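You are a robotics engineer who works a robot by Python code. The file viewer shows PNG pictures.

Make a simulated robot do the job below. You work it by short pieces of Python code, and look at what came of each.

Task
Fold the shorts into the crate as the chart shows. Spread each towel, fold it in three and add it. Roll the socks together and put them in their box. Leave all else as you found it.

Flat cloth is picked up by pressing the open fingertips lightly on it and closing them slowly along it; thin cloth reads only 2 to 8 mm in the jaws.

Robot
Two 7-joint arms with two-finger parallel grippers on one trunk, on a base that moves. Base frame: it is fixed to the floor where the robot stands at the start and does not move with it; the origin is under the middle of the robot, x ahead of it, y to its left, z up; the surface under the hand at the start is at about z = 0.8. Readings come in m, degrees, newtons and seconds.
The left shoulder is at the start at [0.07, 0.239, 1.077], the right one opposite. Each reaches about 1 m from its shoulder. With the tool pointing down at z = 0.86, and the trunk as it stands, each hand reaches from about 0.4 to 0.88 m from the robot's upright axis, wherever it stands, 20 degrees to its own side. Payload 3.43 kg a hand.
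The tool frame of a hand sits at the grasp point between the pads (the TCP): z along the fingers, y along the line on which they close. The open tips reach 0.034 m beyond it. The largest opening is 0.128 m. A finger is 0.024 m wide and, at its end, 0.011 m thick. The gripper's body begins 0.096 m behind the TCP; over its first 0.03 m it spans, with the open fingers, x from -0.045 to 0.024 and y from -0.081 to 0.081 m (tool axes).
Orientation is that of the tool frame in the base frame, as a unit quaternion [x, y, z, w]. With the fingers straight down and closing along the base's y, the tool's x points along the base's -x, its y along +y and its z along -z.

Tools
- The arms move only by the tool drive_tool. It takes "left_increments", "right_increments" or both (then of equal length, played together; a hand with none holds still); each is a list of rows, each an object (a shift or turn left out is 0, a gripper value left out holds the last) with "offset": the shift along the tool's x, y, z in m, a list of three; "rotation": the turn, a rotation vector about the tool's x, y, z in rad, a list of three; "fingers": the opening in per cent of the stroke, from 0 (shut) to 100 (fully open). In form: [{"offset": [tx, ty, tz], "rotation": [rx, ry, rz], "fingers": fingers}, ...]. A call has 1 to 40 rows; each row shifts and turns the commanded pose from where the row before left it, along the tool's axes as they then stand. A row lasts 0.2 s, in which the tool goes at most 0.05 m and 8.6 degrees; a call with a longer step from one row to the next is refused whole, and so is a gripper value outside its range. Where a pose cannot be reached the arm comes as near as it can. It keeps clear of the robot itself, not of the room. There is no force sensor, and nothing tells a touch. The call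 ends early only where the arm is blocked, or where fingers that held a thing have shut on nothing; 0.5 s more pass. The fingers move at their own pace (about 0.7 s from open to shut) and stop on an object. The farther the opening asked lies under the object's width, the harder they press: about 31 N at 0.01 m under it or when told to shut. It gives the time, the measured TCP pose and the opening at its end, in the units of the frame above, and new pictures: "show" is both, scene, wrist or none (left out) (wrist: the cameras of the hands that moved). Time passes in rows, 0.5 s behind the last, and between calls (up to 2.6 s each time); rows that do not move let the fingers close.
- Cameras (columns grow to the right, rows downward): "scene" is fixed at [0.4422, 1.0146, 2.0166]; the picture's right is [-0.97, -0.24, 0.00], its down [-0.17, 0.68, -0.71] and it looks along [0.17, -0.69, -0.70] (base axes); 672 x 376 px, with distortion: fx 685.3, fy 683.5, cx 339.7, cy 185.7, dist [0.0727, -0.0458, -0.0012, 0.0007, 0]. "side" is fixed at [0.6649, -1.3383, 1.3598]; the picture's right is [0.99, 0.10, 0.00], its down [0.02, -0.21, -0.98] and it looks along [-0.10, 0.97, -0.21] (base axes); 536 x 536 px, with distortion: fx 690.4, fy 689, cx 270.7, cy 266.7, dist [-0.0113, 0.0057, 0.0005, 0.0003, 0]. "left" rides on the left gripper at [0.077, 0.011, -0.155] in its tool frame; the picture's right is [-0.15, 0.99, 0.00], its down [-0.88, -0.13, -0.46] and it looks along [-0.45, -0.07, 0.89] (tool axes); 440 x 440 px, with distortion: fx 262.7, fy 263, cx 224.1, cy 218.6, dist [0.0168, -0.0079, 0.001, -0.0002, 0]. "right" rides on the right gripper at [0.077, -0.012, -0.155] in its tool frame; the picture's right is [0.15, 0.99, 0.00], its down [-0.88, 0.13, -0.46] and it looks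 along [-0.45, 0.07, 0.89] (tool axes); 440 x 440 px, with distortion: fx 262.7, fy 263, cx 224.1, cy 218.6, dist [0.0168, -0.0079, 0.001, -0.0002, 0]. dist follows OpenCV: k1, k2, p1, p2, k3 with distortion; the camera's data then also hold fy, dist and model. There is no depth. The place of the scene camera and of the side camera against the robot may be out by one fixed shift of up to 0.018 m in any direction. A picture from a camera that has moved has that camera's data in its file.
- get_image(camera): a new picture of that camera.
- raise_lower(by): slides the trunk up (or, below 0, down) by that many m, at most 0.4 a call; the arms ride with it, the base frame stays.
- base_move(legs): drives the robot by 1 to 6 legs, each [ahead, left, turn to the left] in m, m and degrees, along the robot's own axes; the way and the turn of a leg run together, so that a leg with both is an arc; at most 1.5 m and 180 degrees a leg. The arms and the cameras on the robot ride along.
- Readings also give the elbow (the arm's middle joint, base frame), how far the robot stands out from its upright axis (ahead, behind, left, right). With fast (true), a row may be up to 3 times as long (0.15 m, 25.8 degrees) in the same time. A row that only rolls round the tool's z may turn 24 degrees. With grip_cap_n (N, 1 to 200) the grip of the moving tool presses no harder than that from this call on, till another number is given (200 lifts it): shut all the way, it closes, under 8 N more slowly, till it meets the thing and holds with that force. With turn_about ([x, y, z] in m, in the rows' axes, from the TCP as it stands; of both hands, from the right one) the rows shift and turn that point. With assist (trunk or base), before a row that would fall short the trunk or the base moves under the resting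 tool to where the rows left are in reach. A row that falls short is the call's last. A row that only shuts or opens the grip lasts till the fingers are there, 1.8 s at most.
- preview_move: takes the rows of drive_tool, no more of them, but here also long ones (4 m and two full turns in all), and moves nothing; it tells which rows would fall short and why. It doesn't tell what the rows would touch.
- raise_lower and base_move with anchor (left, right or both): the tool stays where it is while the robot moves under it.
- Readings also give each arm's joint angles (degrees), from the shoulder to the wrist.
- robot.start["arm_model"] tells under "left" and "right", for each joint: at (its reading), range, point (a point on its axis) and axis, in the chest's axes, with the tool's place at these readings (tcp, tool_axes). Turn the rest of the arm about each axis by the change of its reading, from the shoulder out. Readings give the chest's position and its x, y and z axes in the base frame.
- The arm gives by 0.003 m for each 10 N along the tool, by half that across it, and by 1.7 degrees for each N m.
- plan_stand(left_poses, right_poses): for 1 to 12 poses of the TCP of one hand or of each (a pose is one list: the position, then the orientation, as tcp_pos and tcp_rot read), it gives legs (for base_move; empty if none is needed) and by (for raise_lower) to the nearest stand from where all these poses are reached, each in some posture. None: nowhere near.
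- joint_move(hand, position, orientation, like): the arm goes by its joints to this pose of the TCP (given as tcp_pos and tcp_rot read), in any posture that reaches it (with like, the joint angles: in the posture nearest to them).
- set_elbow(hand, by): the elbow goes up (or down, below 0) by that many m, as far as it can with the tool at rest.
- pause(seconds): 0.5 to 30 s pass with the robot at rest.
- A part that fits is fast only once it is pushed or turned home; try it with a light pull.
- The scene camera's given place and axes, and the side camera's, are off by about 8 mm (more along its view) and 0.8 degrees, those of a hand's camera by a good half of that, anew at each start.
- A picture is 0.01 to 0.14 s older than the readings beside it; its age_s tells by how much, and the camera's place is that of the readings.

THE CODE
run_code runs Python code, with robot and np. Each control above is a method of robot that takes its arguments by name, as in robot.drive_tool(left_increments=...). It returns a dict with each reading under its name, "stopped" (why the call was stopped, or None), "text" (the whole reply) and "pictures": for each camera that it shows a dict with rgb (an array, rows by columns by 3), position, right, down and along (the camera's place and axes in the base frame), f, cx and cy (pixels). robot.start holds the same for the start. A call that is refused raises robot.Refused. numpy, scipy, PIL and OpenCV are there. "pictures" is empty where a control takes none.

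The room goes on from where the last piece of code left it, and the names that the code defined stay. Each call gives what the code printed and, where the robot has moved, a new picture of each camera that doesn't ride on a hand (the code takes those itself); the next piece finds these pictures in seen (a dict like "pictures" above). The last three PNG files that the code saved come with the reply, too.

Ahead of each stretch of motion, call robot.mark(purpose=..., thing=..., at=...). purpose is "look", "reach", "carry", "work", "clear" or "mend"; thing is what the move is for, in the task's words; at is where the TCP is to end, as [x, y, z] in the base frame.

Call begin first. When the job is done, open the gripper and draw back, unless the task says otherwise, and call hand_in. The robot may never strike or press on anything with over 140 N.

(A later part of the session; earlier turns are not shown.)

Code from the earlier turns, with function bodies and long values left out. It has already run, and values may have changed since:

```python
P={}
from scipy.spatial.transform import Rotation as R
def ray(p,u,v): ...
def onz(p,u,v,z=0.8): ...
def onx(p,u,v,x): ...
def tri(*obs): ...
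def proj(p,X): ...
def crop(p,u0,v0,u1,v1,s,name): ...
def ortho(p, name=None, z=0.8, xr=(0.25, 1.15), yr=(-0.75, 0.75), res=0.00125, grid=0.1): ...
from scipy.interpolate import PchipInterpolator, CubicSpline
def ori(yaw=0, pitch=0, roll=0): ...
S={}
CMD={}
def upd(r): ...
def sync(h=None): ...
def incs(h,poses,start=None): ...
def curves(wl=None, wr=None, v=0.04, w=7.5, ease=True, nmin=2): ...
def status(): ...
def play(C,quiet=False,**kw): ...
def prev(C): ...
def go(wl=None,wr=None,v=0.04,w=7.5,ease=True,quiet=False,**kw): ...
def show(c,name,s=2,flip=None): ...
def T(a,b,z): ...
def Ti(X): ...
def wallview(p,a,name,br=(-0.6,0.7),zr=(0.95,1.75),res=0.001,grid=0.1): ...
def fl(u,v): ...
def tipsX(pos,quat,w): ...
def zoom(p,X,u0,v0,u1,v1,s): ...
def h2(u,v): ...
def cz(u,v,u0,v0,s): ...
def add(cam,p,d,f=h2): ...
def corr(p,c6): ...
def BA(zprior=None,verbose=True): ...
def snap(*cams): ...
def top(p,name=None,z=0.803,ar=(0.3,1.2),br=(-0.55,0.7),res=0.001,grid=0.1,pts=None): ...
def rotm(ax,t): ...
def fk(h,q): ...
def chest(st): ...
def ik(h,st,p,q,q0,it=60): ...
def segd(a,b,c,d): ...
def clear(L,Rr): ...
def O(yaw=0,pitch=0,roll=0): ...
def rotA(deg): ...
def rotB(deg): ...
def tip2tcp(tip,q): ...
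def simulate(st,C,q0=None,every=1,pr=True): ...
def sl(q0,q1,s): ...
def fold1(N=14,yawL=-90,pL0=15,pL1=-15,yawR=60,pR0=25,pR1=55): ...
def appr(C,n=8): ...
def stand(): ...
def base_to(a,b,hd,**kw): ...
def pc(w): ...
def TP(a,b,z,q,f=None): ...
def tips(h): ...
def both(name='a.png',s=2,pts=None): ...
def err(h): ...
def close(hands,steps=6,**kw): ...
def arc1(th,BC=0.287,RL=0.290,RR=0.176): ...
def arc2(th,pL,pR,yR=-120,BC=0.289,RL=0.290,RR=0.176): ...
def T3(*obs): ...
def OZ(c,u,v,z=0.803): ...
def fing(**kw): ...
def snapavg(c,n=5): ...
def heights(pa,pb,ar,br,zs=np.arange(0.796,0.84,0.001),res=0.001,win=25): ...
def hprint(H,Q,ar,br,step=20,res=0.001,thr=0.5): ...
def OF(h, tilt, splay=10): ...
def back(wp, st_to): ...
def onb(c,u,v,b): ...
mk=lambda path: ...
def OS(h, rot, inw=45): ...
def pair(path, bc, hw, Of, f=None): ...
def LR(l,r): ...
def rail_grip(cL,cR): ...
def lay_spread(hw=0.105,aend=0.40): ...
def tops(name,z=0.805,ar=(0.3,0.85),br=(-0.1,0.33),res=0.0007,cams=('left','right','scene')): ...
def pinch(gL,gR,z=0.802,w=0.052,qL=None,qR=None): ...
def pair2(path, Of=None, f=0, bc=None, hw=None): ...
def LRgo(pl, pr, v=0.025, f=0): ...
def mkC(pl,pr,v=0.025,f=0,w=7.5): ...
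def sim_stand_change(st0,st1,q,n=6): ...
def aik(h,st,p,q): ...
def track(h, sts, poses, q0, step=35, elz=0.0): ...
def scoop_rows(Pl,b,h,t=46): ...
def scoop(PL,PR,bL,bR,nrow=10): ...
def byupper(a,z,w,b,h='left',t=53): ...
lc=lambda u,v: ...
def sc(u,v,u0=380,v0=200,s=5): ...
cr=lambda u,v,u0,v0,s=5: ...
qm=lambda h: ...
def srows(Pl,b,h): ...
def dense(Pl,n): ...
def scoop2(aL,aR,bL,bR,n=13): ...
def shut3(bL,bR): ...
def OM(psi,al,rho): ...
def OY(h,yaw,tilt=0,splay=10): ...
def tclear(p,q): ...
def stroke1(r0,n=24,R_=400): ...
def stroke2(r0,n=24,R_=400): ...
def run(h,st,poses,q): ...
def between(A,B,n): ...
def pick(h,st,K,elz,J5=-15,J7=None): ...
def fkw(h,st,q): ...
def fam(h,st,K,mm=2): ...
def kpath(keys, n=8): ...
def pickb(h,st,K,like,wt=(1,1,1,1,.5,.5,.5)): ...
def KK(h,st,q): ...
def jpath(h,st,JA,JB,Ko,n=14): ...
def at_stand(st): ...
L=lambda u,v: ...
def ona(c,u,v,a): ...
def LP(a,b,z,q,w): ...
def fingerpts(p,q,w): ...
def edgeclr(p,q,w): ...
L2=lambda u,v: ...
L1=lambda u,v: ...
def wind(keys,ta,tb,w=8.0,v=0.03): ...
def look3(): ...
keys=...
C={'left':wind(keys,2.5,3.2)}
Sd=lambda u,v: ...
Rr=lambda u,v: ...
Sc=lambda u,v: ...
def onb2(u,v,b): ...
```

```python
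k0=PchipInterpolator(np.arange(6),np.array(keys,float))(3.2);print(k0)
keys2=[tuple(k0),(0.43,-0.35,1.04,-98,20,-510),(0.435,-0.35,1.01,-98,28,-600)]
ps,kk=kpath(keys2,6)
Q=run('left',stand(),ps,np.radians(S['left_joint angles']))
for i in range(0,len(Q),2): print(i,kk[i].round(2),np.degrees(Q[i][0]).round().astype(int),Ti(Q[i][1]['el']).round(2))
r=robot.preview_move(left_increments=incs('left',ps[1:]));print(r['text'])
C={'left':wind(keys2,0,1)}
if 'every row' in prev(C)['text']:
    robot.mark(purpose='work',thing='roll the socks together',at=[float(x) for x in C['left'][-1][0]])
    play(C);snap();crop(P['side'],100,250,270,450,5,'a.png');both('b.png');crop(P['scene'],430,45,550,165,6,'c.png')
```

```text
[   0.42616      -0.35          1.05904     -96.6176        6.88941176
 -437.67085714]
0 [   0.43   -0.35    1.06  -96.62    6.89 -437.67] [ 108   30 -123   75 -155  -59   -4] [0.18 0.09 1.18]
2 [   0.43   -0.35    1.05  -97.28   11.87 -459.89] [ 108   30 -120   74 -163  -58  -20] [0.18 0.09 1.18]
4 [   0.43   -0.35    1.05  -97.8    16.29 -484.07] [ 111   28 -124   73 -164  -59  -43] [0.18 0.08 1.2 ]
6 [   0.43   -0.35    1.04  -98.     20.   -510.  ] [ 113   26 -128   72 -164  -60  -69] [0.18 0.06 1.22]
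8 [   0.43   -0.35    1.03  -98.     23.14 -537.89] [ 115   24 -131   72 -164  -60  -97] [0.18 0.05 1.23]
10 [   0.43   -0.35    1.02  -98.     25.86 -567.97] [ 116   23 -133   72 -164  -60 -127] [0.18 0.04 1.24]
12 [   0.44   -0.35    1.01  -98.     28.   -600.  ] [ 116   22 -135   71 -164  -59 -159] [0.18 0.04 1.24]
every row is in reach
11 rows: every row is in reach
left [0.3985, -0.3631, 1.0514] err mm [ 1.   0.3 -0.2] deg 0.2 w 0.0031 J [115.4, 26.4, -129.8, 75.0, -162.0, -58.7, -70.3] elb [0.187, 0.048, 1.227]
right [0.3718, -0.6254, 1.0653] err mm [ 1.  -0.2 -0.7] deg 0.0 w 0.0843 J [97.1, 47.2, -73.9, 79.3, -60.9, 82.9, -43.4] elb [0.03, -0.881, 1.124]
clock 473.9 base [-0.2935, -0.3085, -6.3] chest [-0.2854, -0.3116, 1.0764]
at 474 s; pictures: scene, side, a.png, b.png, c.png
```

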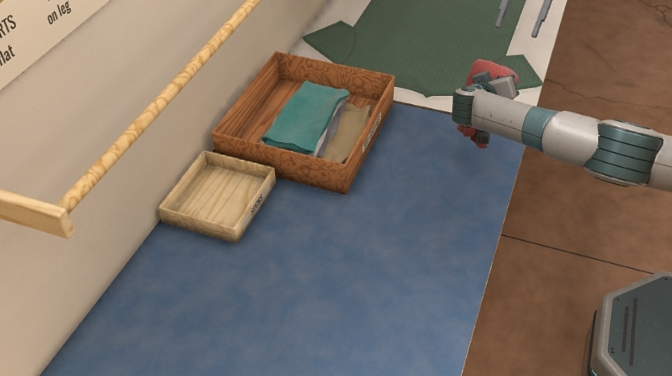

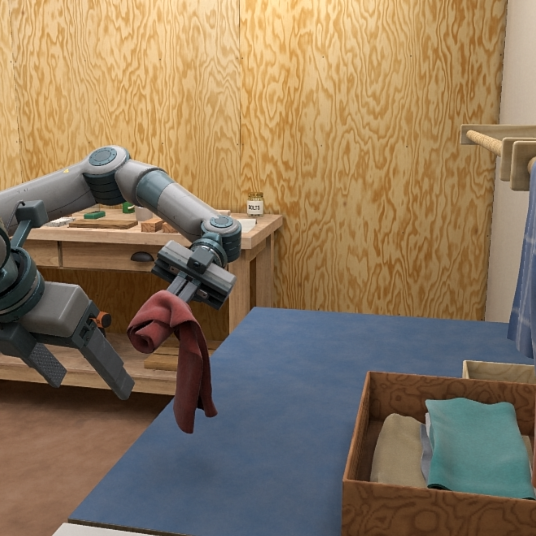

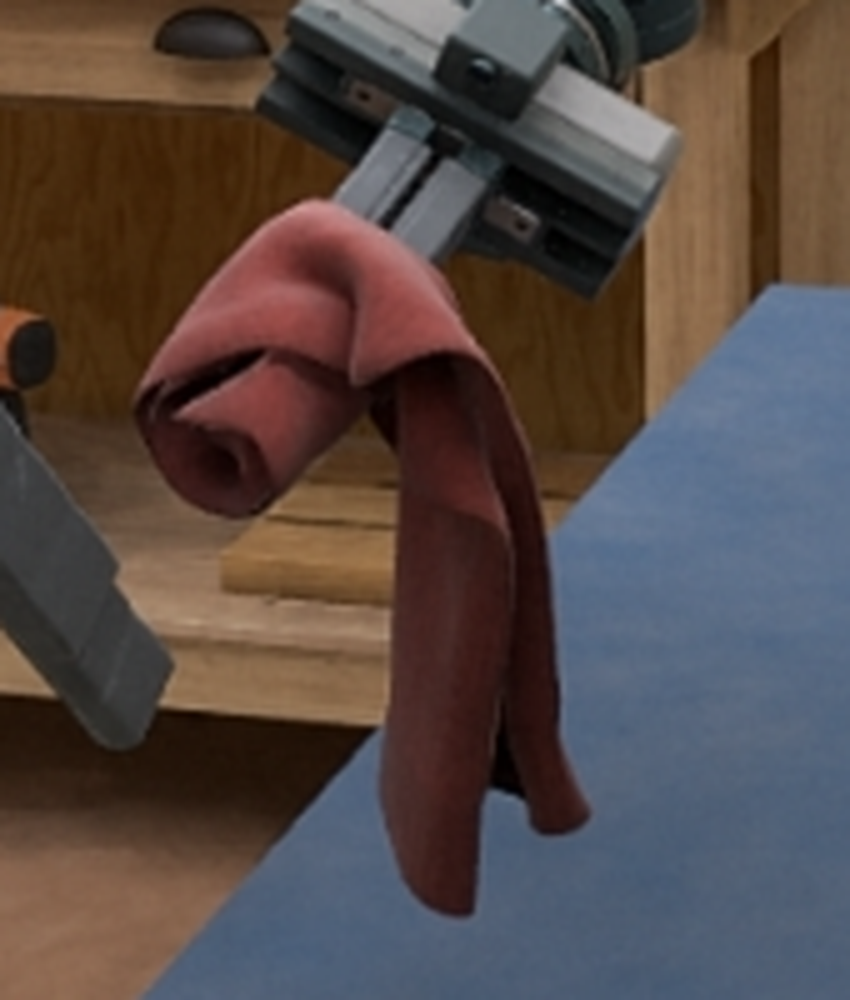

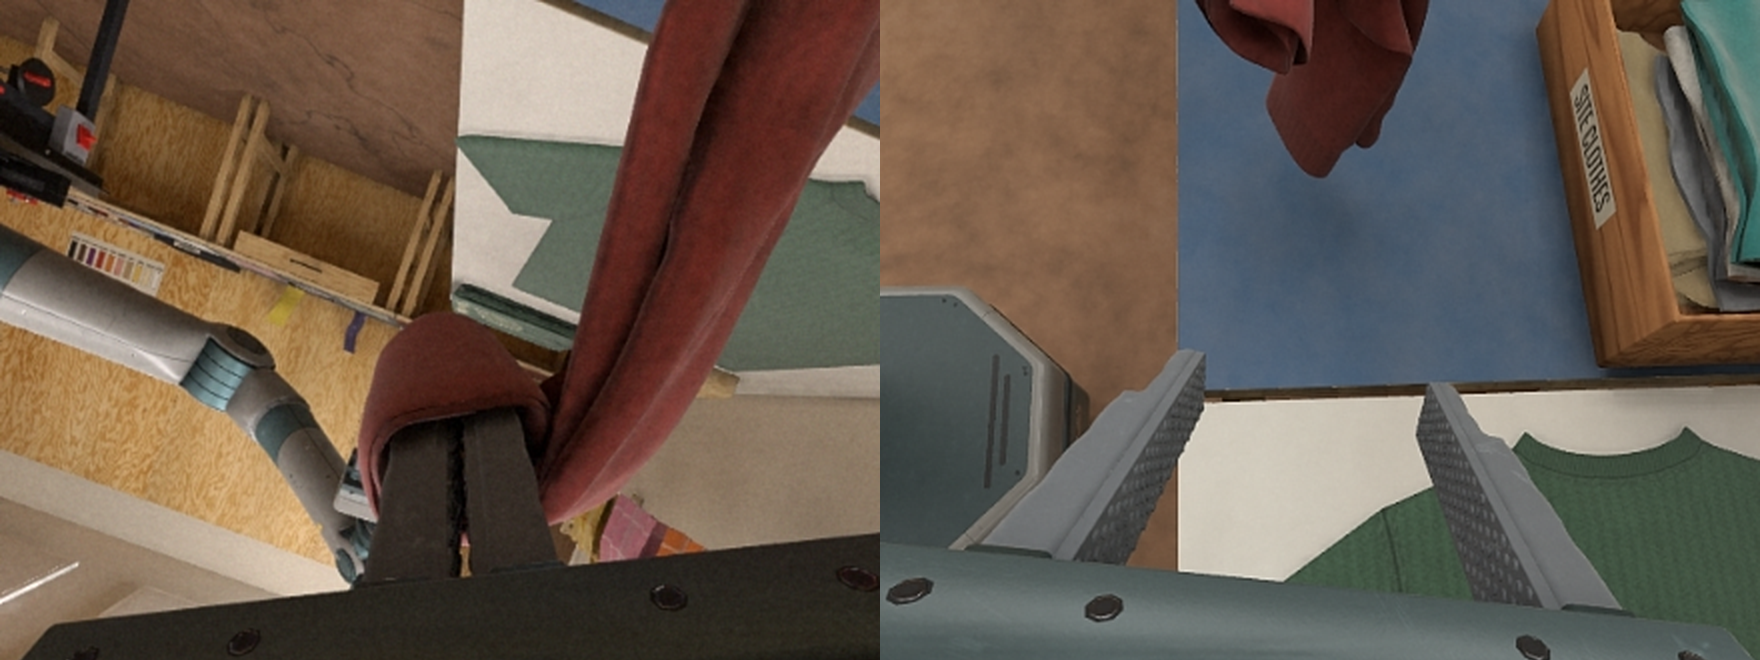

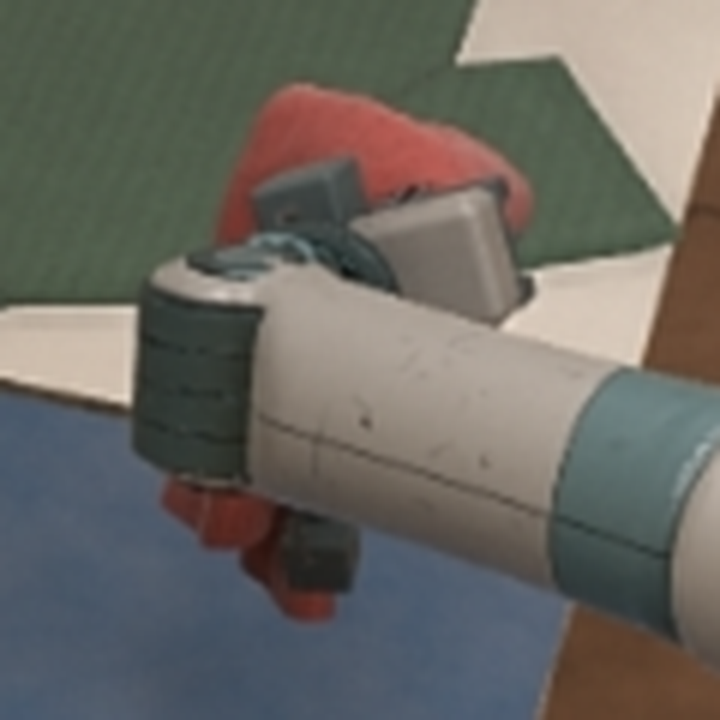

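```python
keys3=[(0.43,-0.35,1.04,-98,20,-510),(0.43,-0.35,1.04,-98,26,-555),(0.43,-0.35,1.04,-98,24,-605)]
ps,kk=kpath(keys3,5)
QL=run('left',stand(),ps,np.radians(S['left_joint angles']))
print(len(QL),len(ps),np.degrees(QL[-1][0]).round(),Ti(QL[-1][1]['el']))
print(robot.preview_move(left_increments=incs('left',ps[1:]))['text'])
def axisframe(psi,al):
    q=OM(psi,al,0);d=Ti(q.apply([0,0,1]));up=Ti(q.apply([1,0,0]));fr=np.cross(up,d);return d,up,fr
d,up,fr=axisframe(-98,24);print(d,up,fr)
tL=np.array([0.43,-0.35,1.04])
def RP(x,rho,w=None,of=0,ou=0):
    t=tL+x*d+of*fr+ou*up;return TP(t[0],t[1],t[2],OM(82,-24,rho),None if w is None else pc(w))
for r0 in(0,180):
    path=between(CMD['right'],RP(0.10,r0),14)+between(RP(0.10,r0),RP(-0.05,r0),5)+[RP(-0.05,r0-x) for x in range(15,226,15)]
    Q=run('right',stand(),path,np.radians(S['right_joint angles']));print(r0,len(Q),len(path))
    for i in list(range(0,len(Q),4))+[len(Q)-1]: print(i,np.degrees(Q[i][0]).round().astype(int),Ti(Q[i][1]['el']).round(2),Ti(Q[i][1]['wr']).round(2),'tc %.3f'%tclear(*path[i][:2]))
```

```text
11 11 [ 116.   24. -132.   72. -164.  -60. -163.] [0.1781 0.0518 1.2369]
every row is in reach
[-0.1271 -0.9047 -0.4067] [-0.0566 -0.4028  0.9135] [ 0.99026221 -0.13912507  0.00001014]
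0 34 34
0 [ 94  47 -72  78 -58  79 -46] [ 0.12 -0.87  1.11] [ 0.41 -0.74  1.23] tc 0.294
4 [ 79  51 -64  84 -47  64 -55] [ 0.1  -0.89  1.04] [ 0.39 -0.76  1.13] tc 0.232
8 [ 62  49 -53  87 -33  53 -71] [ 0.09 -0.88  0.95] [ 0.39 -0.74  1.02] tc 0.171
12 [ 47  39 -41  86 -20  52 -88] [ 0.08 -0.83  0.86] [ 0.38 -0.7   0.92] tc 0.071
16 [ 49  30 -43  86 -21  44 -89] [ 0.11 -0.77  0.84] [ 0.39 -0.6   0.93] tc 0.083
20 [ 56  28 -52  86 -13  37 -66] [ 0.14 -0.76  0.88] [ 0.4  -0.55  0.95] tc 0.109
24 [ 64  32 -66  86   8  37 -21] [ 0.15 -0.78  0.92] [ 0.4  -0.55  0.95] tc 0.107
28 [ 72  34 -80  86  27  39  24] [ 0.17 -0.79  0.97] [ 0.4  -0.55  0.95] tc 0.076
32 [ 80  34 -94  86  43  44  74] [ 0.18 -0.79  1.01] [ 0.4  -0.55  0.95] tc 0.086
33 [ 82  34 -97  86  46  46  87] [ 0.18 -0.79  1.02] [ 0.4  -0.55  0.95] tc 0.099
180 28 34
0 [ 97  42 -76  69 -56  89 -39] [ 0.14 -0.84  1.13] [ 0.44 -0.73  1.24] tc 0.298
4 [ 91  30 -79  43 -33 108 -11] [ 0.19 -0.77  1.09] [ 0.53 -0.73  1.14] tc 0.202
8 [ 79  32 -77  47  -8 100  28] [ 0.18 -0.78  1.01] [ 0.52 -0.73  1.  ] tc 0.118
12 [ 67  43 -78  76  14  64  55] [ 0.12 -0.85  0.95] [ 0.42 -0.7   0.9 ] tc 0.021
16 [ 67  39 -77  86  22  44  58] [ 0.14 -0.82  0.95] [ 0.39 -0.6   0.93] tc 0.054
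20 [ 74  34 -83  86  31  40  82] [ 0.17 -0.79  0.98] [ 0.4  -0.55  0.95] tc 0.086
24 [ 82  34 -97  86  46  46 132] [ 0.18 -0.79  1.02] [ 0.4  -0.55  0.95] tc 0.107
27 [  88   33 -106   86   54   50  172] [ 0.18 -0.79  1.05] [ 0.4  -0.55  0.95] tc 0.107
at 474 s; pictures: scene, side
```

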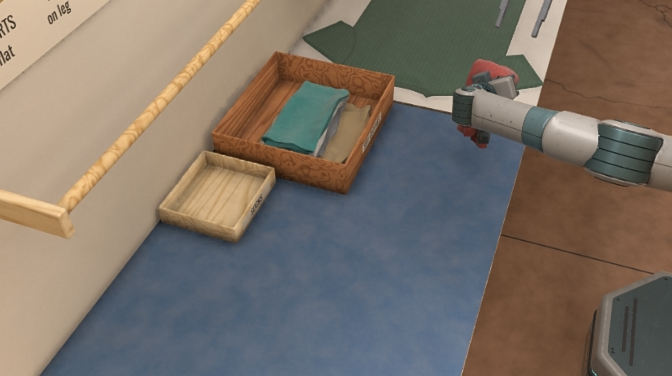

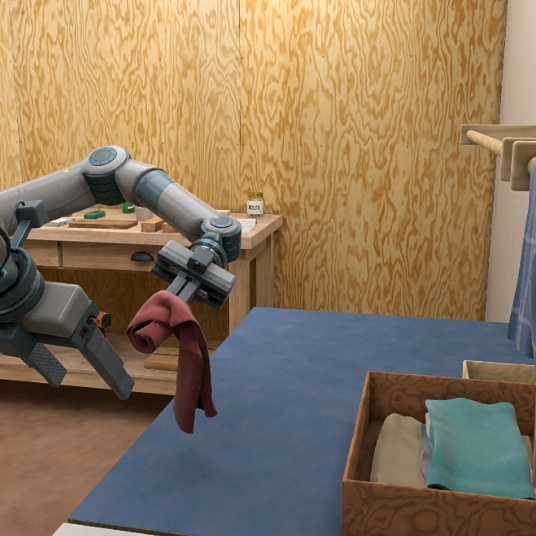

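```python
CL=wind(keys3,0,2)
CR=curves(None,[RP(0.10,0,0.115)],v=0.02,w=6.5)['right']
n=max(len(CL),len(CR));print(len(CL),len(CR))
CL=CL+[CL[-1]]*(n-len(CL));CR=[CMD['right']]*(n-len(CR))+CR
C={'left':CL,'right':CR}
if 'every row' in prev(C)['text']:
    robot.mark(purpose='work',thing='roll the socks together',at=[float(x) for x in CL[-1][0]])
    play(C);snap();crop(P['side'],80,250,270,450,5,'a.png');both('b.png');crop(P['scene'],430,25,550,165,6,'c.png')
```

```text
13 13
13 rows: every row is in reach
left [0.3981, -0.3639, 1.0533] err mm [ 0.8  0.4 -0.5] deg 0.4 w 0.0031 J [117.0, 25.5, -130.5, 74.8, -165.0, -58.4, -162.3] elb [0.184, 0.042, 1.239]
right [0.3604, -0.5132, 0.9847] err mm [ 0.7 -0.1 -0.8] deg 0.2 w 0.1142 J [42.5, 36.4, -37.5, 87.0, -18.7, 51.7, -91.4] elb [-0.014, -0.821, 0.832]
clock 477.7 base [-0.2935, -0.3086, -6.3] chest [-0.2857, -0.3114, 1.0765]
at 478 s; pictures: scene, side, a.png, b.png, c.png
```

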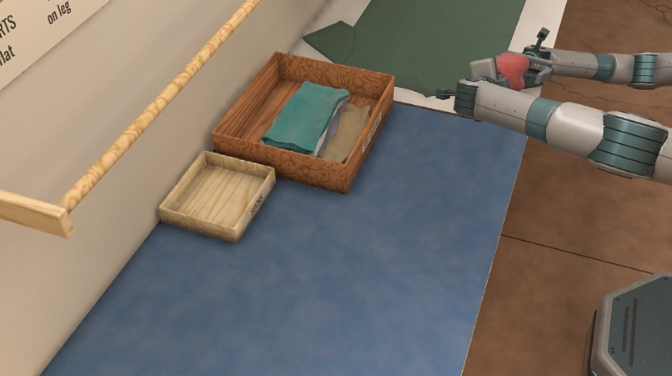

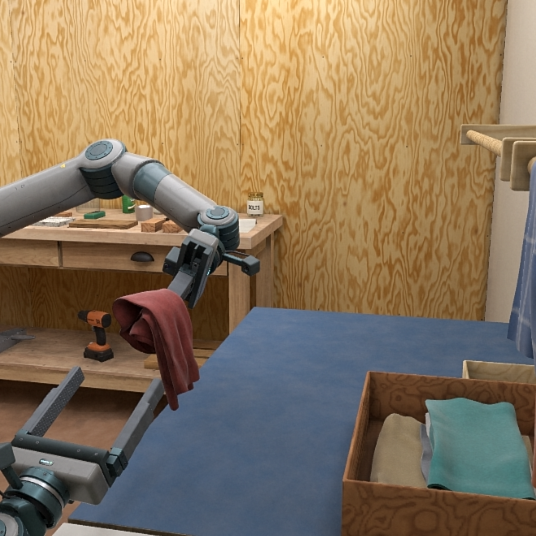

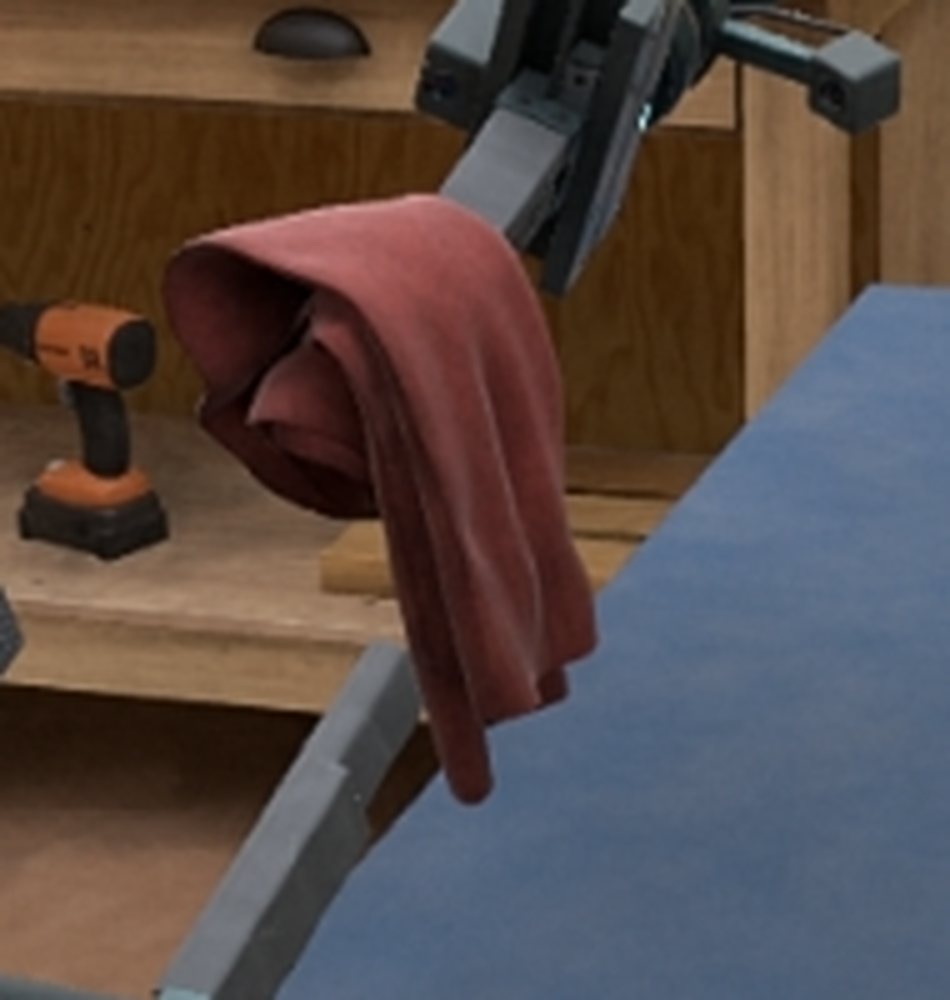

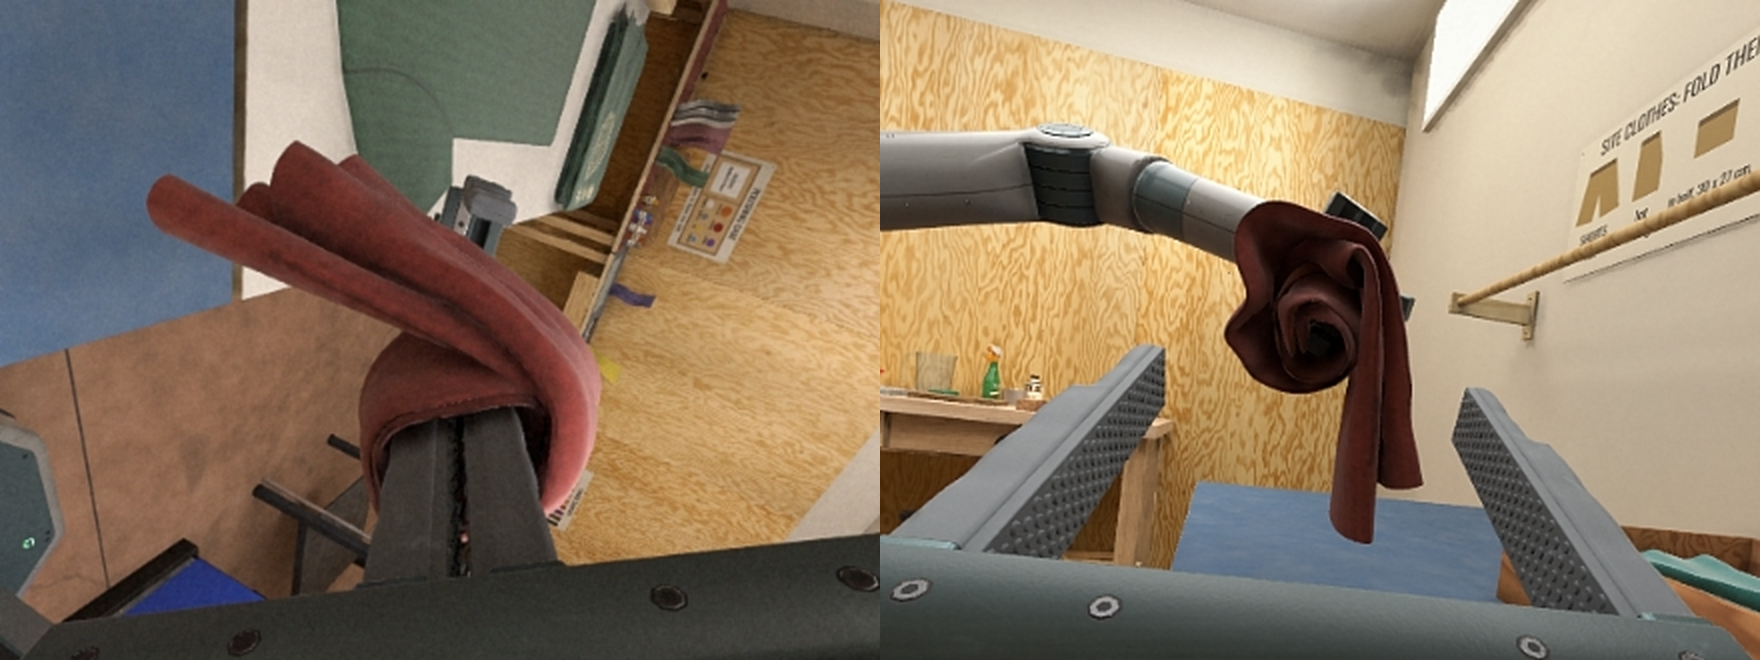

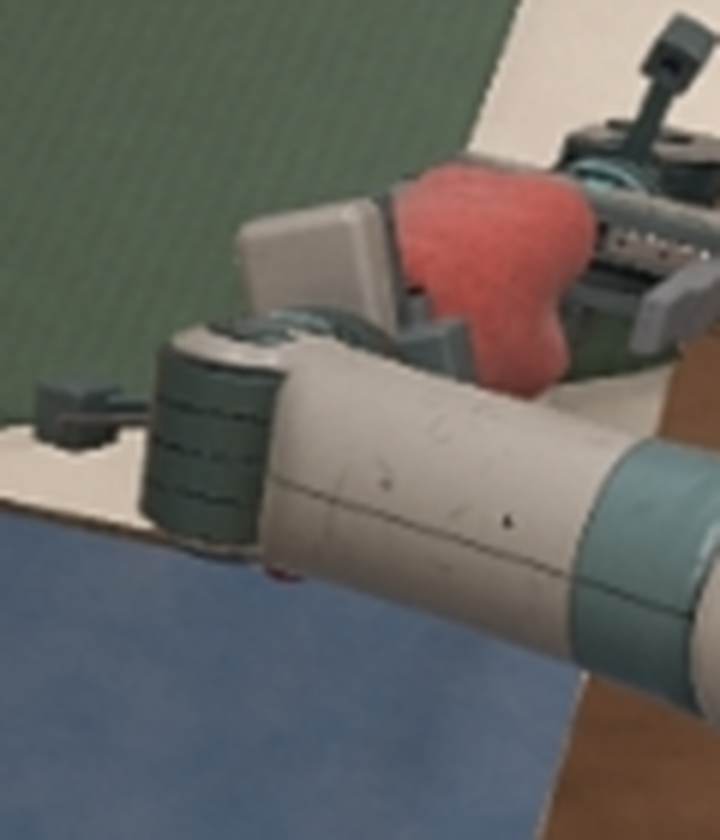

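```python
snap();crop(P['side'],100,275,220,425,7,'a.png');crop(P['right'],160,85,290,285,5,'b.png');crop(P['left'],60,55,320,275,4,'c.png');print(tips('left'),tips('right'))
```

```text
[ 0.4307 -0.3496  1.0396] [ 0.4181 -0.4406  0.9986]
at 478 s; pictures: a.png, b.png, c.png
```

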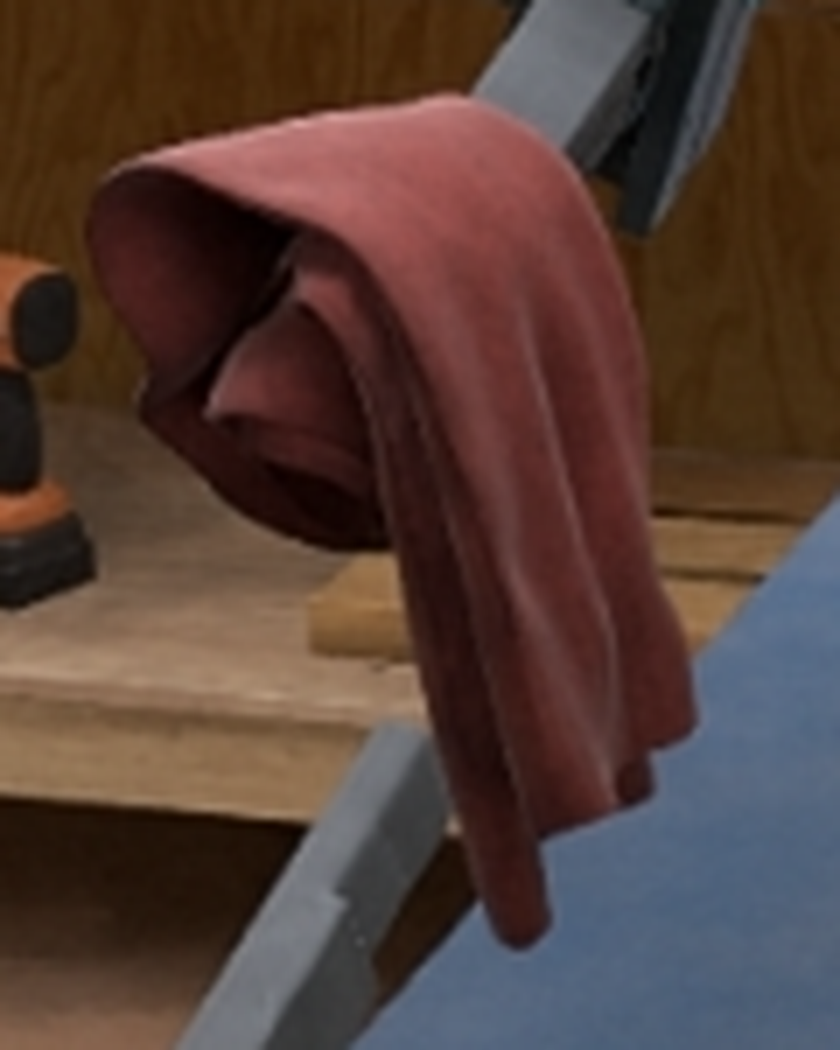

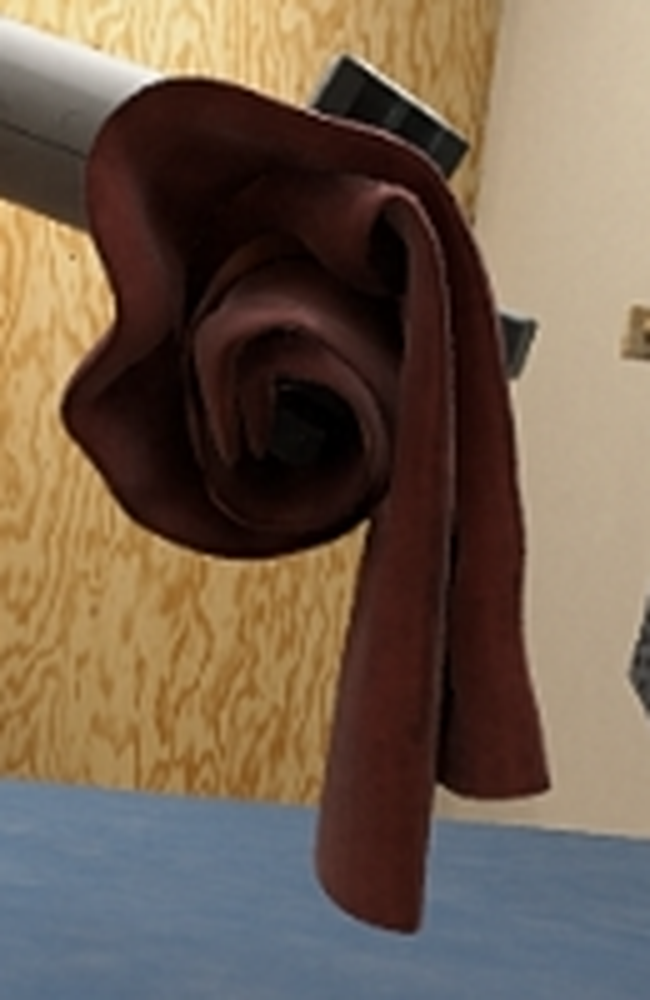

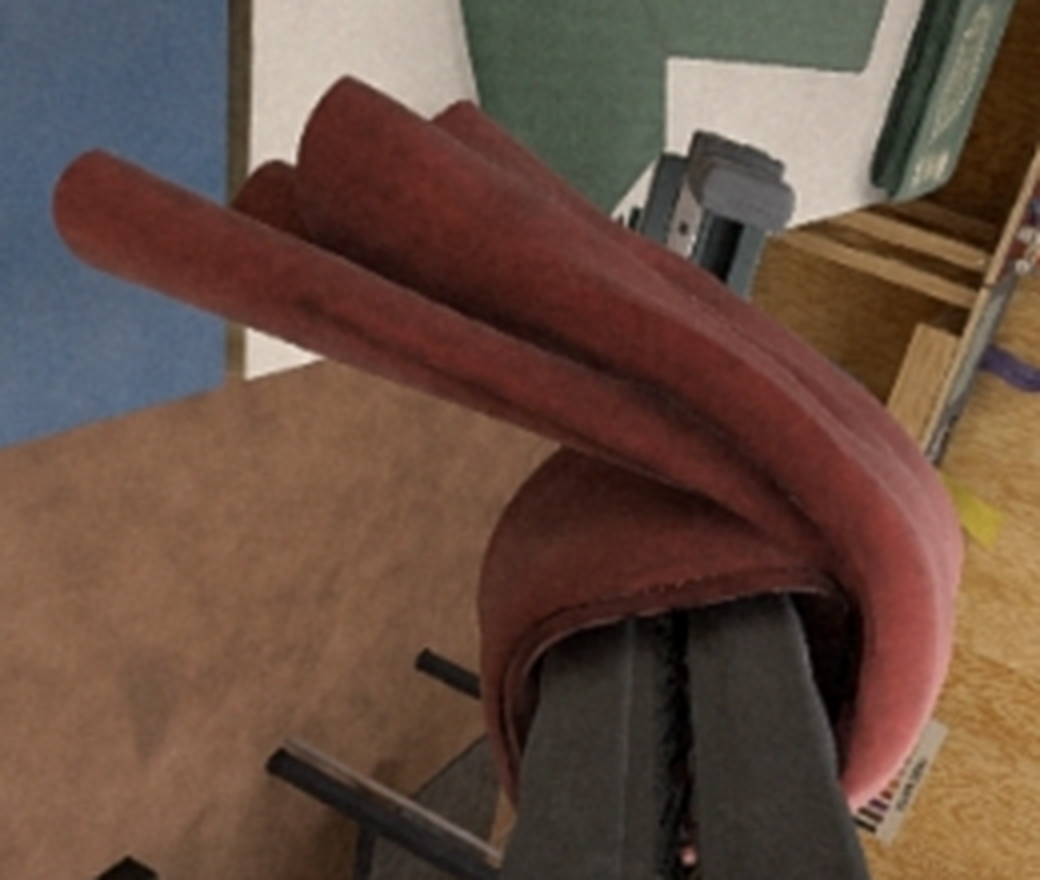

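```python
Sd=lambda u,v:(P['side'],)+cr(u,v,100,275,7);Rr=lambda u,v:(P['right'],)+cr(u,v,160,85,5);Lf=lambda u,v:(P['left'],)+cr(u,v,60,55,4)
def loc(X): X=np.array(X)-tL;return np.array([X@d,X@fr,X@up]).round(3)
for n,obs in[('in cuff outer',(Sd(520,948),Rr(415,932))),('in cuff inner',(Lf(95,152),Rr(318,870))),('in cuff inner b',(Lf(58,215),Rr(318,870))),('in cuff ?',(Lf(275,162),Rr(415,932))),
  ('out cuff inner',(Sd(692,732),Lf(345,78))),('out cuff inner R',(Sd(692,732),Rr(548,790))),('out cuff outer',(Sd(540,838),Rr(445,790))),('out cuff outer L',(Sd(615,808),Lf(465,102))),
  ('flare top',(Sd(110,178),Rr(130,95))),('flare rear',(Sd(140,410),Rr(63,415))),('flare bottom',(Sd(330,548),Rr(260,557))),('core end',(Sd(208,415),Rr(200,335))),('in sock hump',(Sd(298,295),Rr(385,205))),('out edge front',(Sd(345,245),Rr(430,160)))]:
    X,e=T3(*obs);print(n,X,'x,front,up',loc(X),e)
```

```text
in cuff outer [ 0.4693 -0.3694  0.9263] x,front,up [ 0.059  0.042 -0.098] [0.0012, 0.0012]
in cuff inner [ 0.466  -0.3182  0.9278] x,front,up [ 0.012  0.031 -0.117] [0.0084, 0.0084]
in cuff inner b [ 0.4616 -0.3116  0.9271] x,front,up [ 0.007  0.026 -0.12 ] [0.0026, 0.0026]
in cuff ? [ 0.4704 -0.3644  0.9263] x,front,up [ 0.054  0.042 -0.1  ] [0.0001, 0.0001]
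out cuff inner [ 0.4968 -0.338   0.9637] x,front,up [ 0.012  0.064 -0.078] [0.0013, 0.0013]
out cuff inner R [ 0.5023 -0.3471  0.9627] x,front,up [ 0.02   0.071 -0.076] [0.0044, 0.0044]
out cuff outer [ 0.4735 -0.3701  0.955 ] x,front,up [ 0.047  0.046 -0.072] [0.0045, 0.0045]
out cuff outer L [ 0.4925 -0.3764  0.962 ] x,front,up [ 0.048  0.066 -0.064] [0.0013, 0.0013]
flare top [ 0.3881 -0.3747  1.0894] x,front,up [ 0.008 -0.038  0.057] [0.0005, 0.0005]
flare rear [ 0.3812 -0.3488  1.03  ] x,front,up [ 0.009 -0.048 -0.007] [0.0008, 0.0008]
flare bottom [ 0.4264 -0.357   1.0051] x,front,up [ 0.021 -0.003 -0.029] [0.001, 0.001]
core end [ 0.408  -0.3801  1.0433] x,front,up [ 0.029 -0.018  0.016] [0.0026, 0.0026]
in sock hump [ 0.4367 -0.3936  1.0726] x,front,up [0.025 0.013 0.047] [0.0004, 0.0004]
out edge front [ 0.4454 -0.3907  1.0831] x,front,up [0.017 0.021 0.055] [0.0002, 0.0002]
at 478 s; pictures: none, as the robot has not moved
```

```python
def RQ(psi,al,th):
    d,up,fr=axisframe(psi,al);t=np.radians(th);z=-(up*np.cos(t)+fr*np.sin(t));x=-d;y=np.cross(z,x)
    return R.from_matrix(np.array([T(*x),T(*y),T(*z)]).T),z,fr*np.cos(t)-up*np.sin(t)
def RG_(tL,psi,al,th,x,depth,c=0,w=None):
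    d,up,fr=axisframe(psi,al);q,z,cv=RQ(psi,al,th);t=np.array(tL)+x*d+depth*z+c*cv
    return TP(t[0],t[1],t[2],q,None if w is None else pc(w))
st=stand()
for tL2,psi,al,rho,th in[((0.40,-0.36,0.98),-108,12,-605,45),((0.40,-0.37,0.97),-112,12,-610,50),((0.41,-0.37,0.98),-105,12,-608,40)]:
    WL=TP(*tL2,OM(psi,al,rho),0)
    path=[RG_(tL2,psi,al,th,0.04,-0.09,-0.01),RG_(tL2,psi,al,th,0.016,-0.05,-0.01),RG_(tL2,psi,al,th,0.015,0.025,0)]
    C=curves([WL,WL,WL],path,v=0.03)
    print(tL2,psi,al,th);q,e,c=simulate(st,C,every=6);print(e,c);prev(C)
```

```text
(0.4, -0.36, 0.98) -108 12 45
0  l e0.000 [ 116   24 -131   72 -164  -60 -163] el[0.18 0.05 1.23] r e0.000 [ 47  37 -40  84 -20  53 -88] el[ 0.08 -0.82  0.85] clr 0.112
6  l e0.000 [ 109   25 -128   73 -163  -62 -169] el[0.19 0.06 1.19] r e0.000 [ 82  35 -66  64 -34  78 -53] el[ 0.17 -0.8   1.04] clr 0.098
12  l e0.000 [ 103   25 -124   69 -164  -67 -172] el[0.2  0.06 1.15] r e0.015 [ 107    7 -135   20    0  115  -58] el[ 0.22 -0.61  1.18] clr 0.095
18  l e0.002 [ 102   25 -122   67 -164  -69 -172] el[0.21 0.05 1.14] r e0.002 [ 105   -2 -143   26    0  115  -53] el[ 0.23 -0.55  1.17] clr 0.002
19  l e0.002 [ 102   25 -122   67 -164  -69 -172] el[0.21 0.05 1.14] r e0.000 [ 107    0 -143   33    0  110  -54] el[ 0.23 -0.56  1.18] clr -0.000
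0.04664701010755297 -0.0002474763160322177
20 rows: right hand would fall short: row 13, 14, 15 (row 13: joint 6 at its end (1 is at the shoulder); short by 0.003 m and 5.0 degrees; another posture of the arm reaches the last pose; with assist the robot looks for a place from which the rows are in reach)
(0.4, -0.37, 0.97) -112 12 50
0  l e0.000 [ 116   24 -131   72 -164  -60 -163] el[0.18 0.05 1.23] r e0.000 [ 46  37 -40  84 -20  53 -88] el[ 0.08 -0.82  0.85] clr 0.112
6  l e0.000 [ 108   24 -128   70 -164  -64 -172] el[0.2  0.05 1.18] r e0.000 [ 80  35 -66  63 -33  78 -53] el[ 0.17 -0.8   1.03] clr 0.091
12  l e0.022 [ 102   21 -124   62 -164  -73 -172] el[0.21 0.03 1.14] r e0.018 [ 104    9 -132   21    0  115  -55] el[ 0.23 -0.62  1.16] clr 0.083
18  l e0.028 [ 100   19 -123   58 -164  -78 -172] el[0.22 0.02 1.13] r e0.005 [ 103    1 -139   27    0  115  -50] el[ 0.23 -0.56  1.15] clr -0.000
19  l e0.028 [ 100   19 -123   58 -164  -78 -172] el[0.22 0.02 1.13] r e0.000 [ 104    2 -139   31    0  112  -51] el[ 0.23 -0.57  1.15] clr 0.001
0.05160670005993946 -0.0003023460033204223
20 rows: left hand would fall short: row 9, 11, 13 (row 9: joint 5, 7 at its end (1 is at the shoulder); short by 0.004 m and 1.0 degrees; another posture of the arm reaches the last pose; with assist the robot looks for a place from which the rows are in reach)
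right hand would fall short: row 13, 14, 15 (row 13: joint 6 at its end (1 is at the shoulder); short by 0.001 m and 6.0 degrees; another posture of the arm reaches the last pose; with assist the robot looks for a place from which the rows are in reach)
(0.41, -0.37, 0.98) -105 12 40
0  l e0.000 [ 116   24 -131   72 -164  -60 -163] el[0.18 0.05 1.23] r e0.000 [ 47  37 -40  84 -20  53 -88] el[ 0.08 -0.82  0.85] clr 0.111
6  l e0.000 [ 109   25 -128   73 -163  -60 -170] el[0.19 0.06 1.19] r e0.000 [ 83  35 -66  63 -35  78 -54] el[ 0.18 -0.8   1.04] clr 0.094
12  l e0.007 [ 103   25 -123   69 -164  -64 -172] el[0.2  0.05 1.15] r e0.014 [ 108    6 -138   18    0  115  -61] el[ 0.22 -0.6   1.19] clr 0.091
18  l e0.012 [ 102   24 -121   68 -164  -66 -172] el[0.21 0.05 1.14] r e0.000 [ 106   -3 -147   24    0  115  -58] el[ 0.23 -0.54  1.17] clr -0.000
19  l e0.012 [ 102   24 -121   68 -164  -66 -172] el[0.21 0.05 1.14] r e0.000 [ 108   -1 -147   32    0  109  -58] el[ 0.22 -0.55  1.19] clr -0.001
0.04296473729806348 -0.0005303374851168621
20 rows: left hand would fall short: row 13 (row 13: joint 5, 7 at its end (1 is at the shoulder); short by 0.003 m and 1.0 degrees; another posture of the arm reaches the last pose; with assist the robot looks for a place from which the rows are in reach)
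right hand would fall short: row 13, 14, 15 (row 13: joint 6 at its end (1 is at the shoulder); short by 0.002 m and 5.0 degrees; another posture of the arm reaches the last pose; with assist the robot looks for a place from which the rows are in reach)
at 478 s; pictures: scene, side
```

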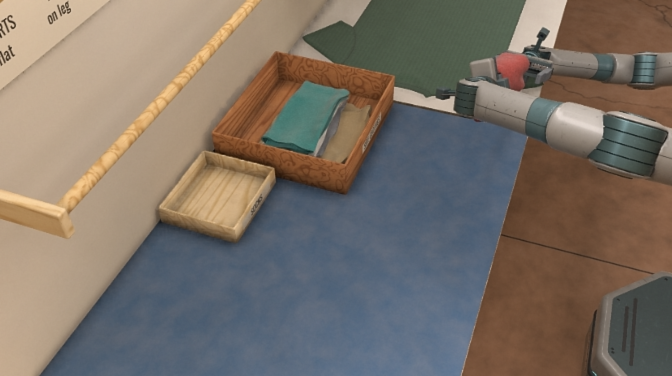

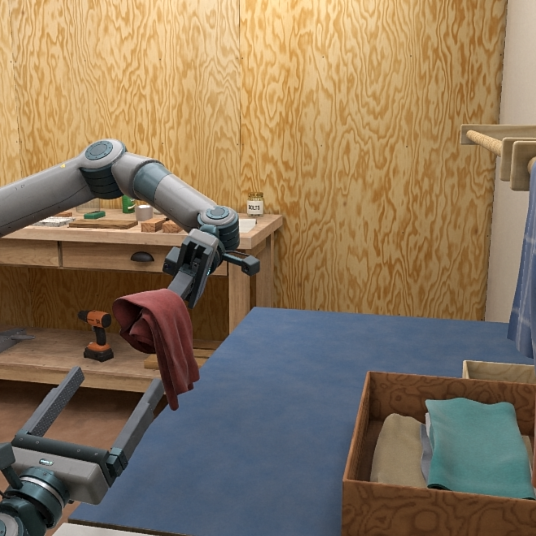

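```python
def RC(tL,psi,al,th,ga,x,c=0,er=0,w=None):
    d,up,fr=axisframe(psi,al);t=np.radians(th);g=np.radians(ga);e=up*np.cos(t)+fr*np.sin(t);cv=fr*np.cos(t)-up*np.sin(t)
    z=-(d*np.cos(g)+e*np.sin(g));xx=e*np.cos(g)-d*np.sin(g);y=np.cross(z,xx)
    q=R.from_matrix(np.array([T(*xx),T(*y),T(*z)]).T);p=np.array(tL)+x*d+c*cv+er*e
    return TP(p[0],p[1],p[2],q,None if w is None else pc(w))
tL=np.array([0.43,-0.35,1.03]);PS,AL=-98,12
WL=TP(*tL,OM(PS,AL,-603),0)
A_=RC(tL,PS,AL,0,12,0.05,0,0,0.122);B_=RC(tL,PS,AL,0,20,-0.012,0.001,-0.004,0.12)
C1=curves([WL,WL],[A_,B_],v=0.018,w=5)
q,e,c=simulate(st,C1,every=4);print(e,c);prev(C1)
sw=[RC(tL,PS,AL,th,22,x,c,-0.007,w) for th,x,c,w in[(22,-0.011,-0.005,0.118),(45,-0.008,-0.012,0.115),(70,-0.002,-0.014,0.104),(95,0.006,-0.013,0.088)]]
C2=curves([WL]*6,[A_,B_]+sw,v=0.018,w=6.5)
q,e,c=simulate(st,C2,every=4);print(e,c);prev(C2);print(min(tclear(p,q) for p,q,f in C2['right']))
```

```text
0  l e0.000 [ 115   25 -131   72 -164  -60 -163] el[0.18 0.06 1.23] r e0.000 [ 45  37 -39  85 -20  52 -90] el[ 0.08 -0.82  0.84] clr 0.114
4  l e0.000 [ 109   27 -126   72 -159  -60 -167] el[0.19 0.07 1.19] r e0.000 [ 61  43 -54  90 -32  45 -73] el[ 0.11 -0.85  0.93] clr 0.075
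8  l e0.000 [ 108   28 -125   72 -159  -60 -168] el[0.19 0.08 1.18] r e0.000 [ 73  40 -65  91 -41  41 -60] el[ 0.14 -0.83  0.99] clr 0.014
9  l e0.000 [ 108   28 -125   72 -159  -60 -168] el[0.19 0.08 1.18] r e0.000 [ 74  39 -67  91 -42  40 -58] el[ 0.15 -0.82  1.  ] clr 0.005
0.00017640704245557818 0.004707863544802765
10 rows: every row is in reach
0  l e0.000 [ 115   25 -130   72 -164  -60 -163] el[0.18 0.06 1.23] r e0.000 [ 46  37 -40  86 -20  51 -89] el[ 0.08 -0.82  0.85] clr 0.111
4  l e0.000 [ 108   28 -125   72 -159  -60 -168] el[0.19 0.08 1.18] r e0.000 [ 66  42 -59  91 -36  43 -67] el[ 0.12 -0.85  0.96] clr 0.053
8  l e0.000 [ 108   28 -125   72 -159  -60 -168] el[0.19 0.08 1.18] r e0.000 [ 76  38 -68  88 -39  44 -54] el[ 0.16 -0.82  1.  ] clr 0.004
12  l e0.000 [ 108   28 -125   72 -159  -60 -168] el[0.19 0.08 1.18] r e0.000 [ 77  35 -70  80 -28  55 -40] el[ 0.17 -0.8   1.01] clr 0.007
16  l e0.000 [ 108   28 -125   72 -159  -60 -168] el[0.19 0.08 1.18] r e0.000 [ 77  32 -72  71 -17  65 -25] el[ 0.18 -0.78  1.  ] clr 0.012
20  l e0.000 [ 108   28 -125   72 -159  -60 -168] el[0.19 0.08 1.18] r e0.000 [ 75  30 -73  64  -6  72  -9] el[ 0.18 -0.77  0.99] clr 0.020
22  l e0.000 [ 108   28 -125   72 -159  -60 -168] el[0.19 0.08 1.18] r e0.000 [ 75  29 -74  63  -3  73  -3] el[ 0.19 -0.76  0.98] clr 0.023
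0.00011377864169082365 0.004476284469106327
23 rows: every row is in reach
0.06359999999999999
at 478 s; pictures: scene, side
```

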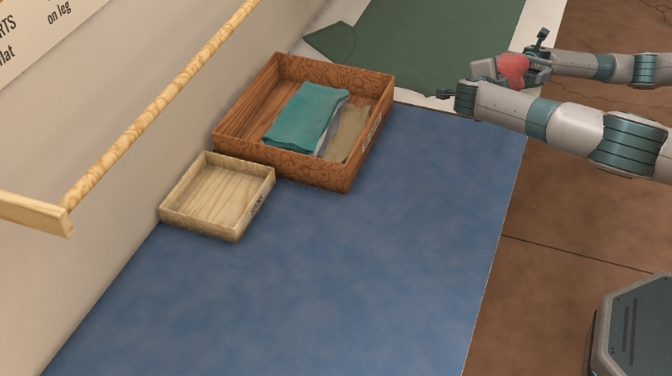

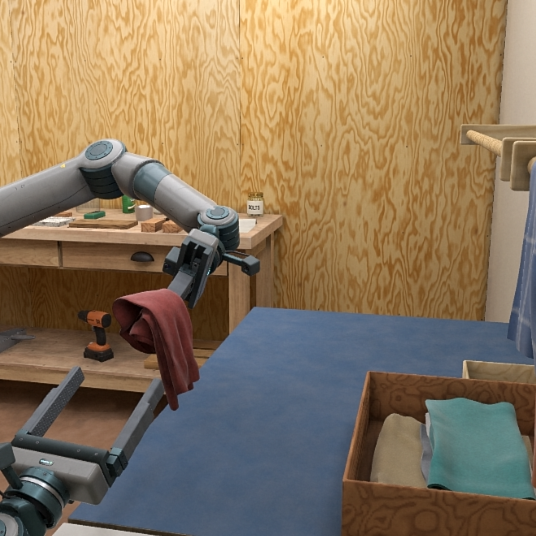

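```python
robot.mark(purpose='reach',thing='the roll of socks',at=[float(x) for x in B_[0]])
play(C1);snap();crop(P['side'],70,260,240,440,5,'a.png');both('b.png')
```

```text
left [0.3981, -0.3613, 1.0373] err mm [0.3 0.9 0.2] deg 0.2 w 0.0031 J [109.8, 29.0, -125.6, 75.8, -158.3, -58.4, -168.6] elb [0.194, 0.063, 1.189]
right [0.3866, -0.4148, 1.0322] err mm [ 1.1  0.3 -1.1] deg 0.3 w 0.1212 J [74.9, 39.9, -67.3, 93.0, -42.4, 38.6, -57.2] elb [0.063, -0.843, 0.998]
clock 481.0 base [-0.2935, -0.3086, -6.3] chest [-0.2853, -0.3112, 1.0757]
at 482 s; pictures: scene, side, a.png, b.png
```

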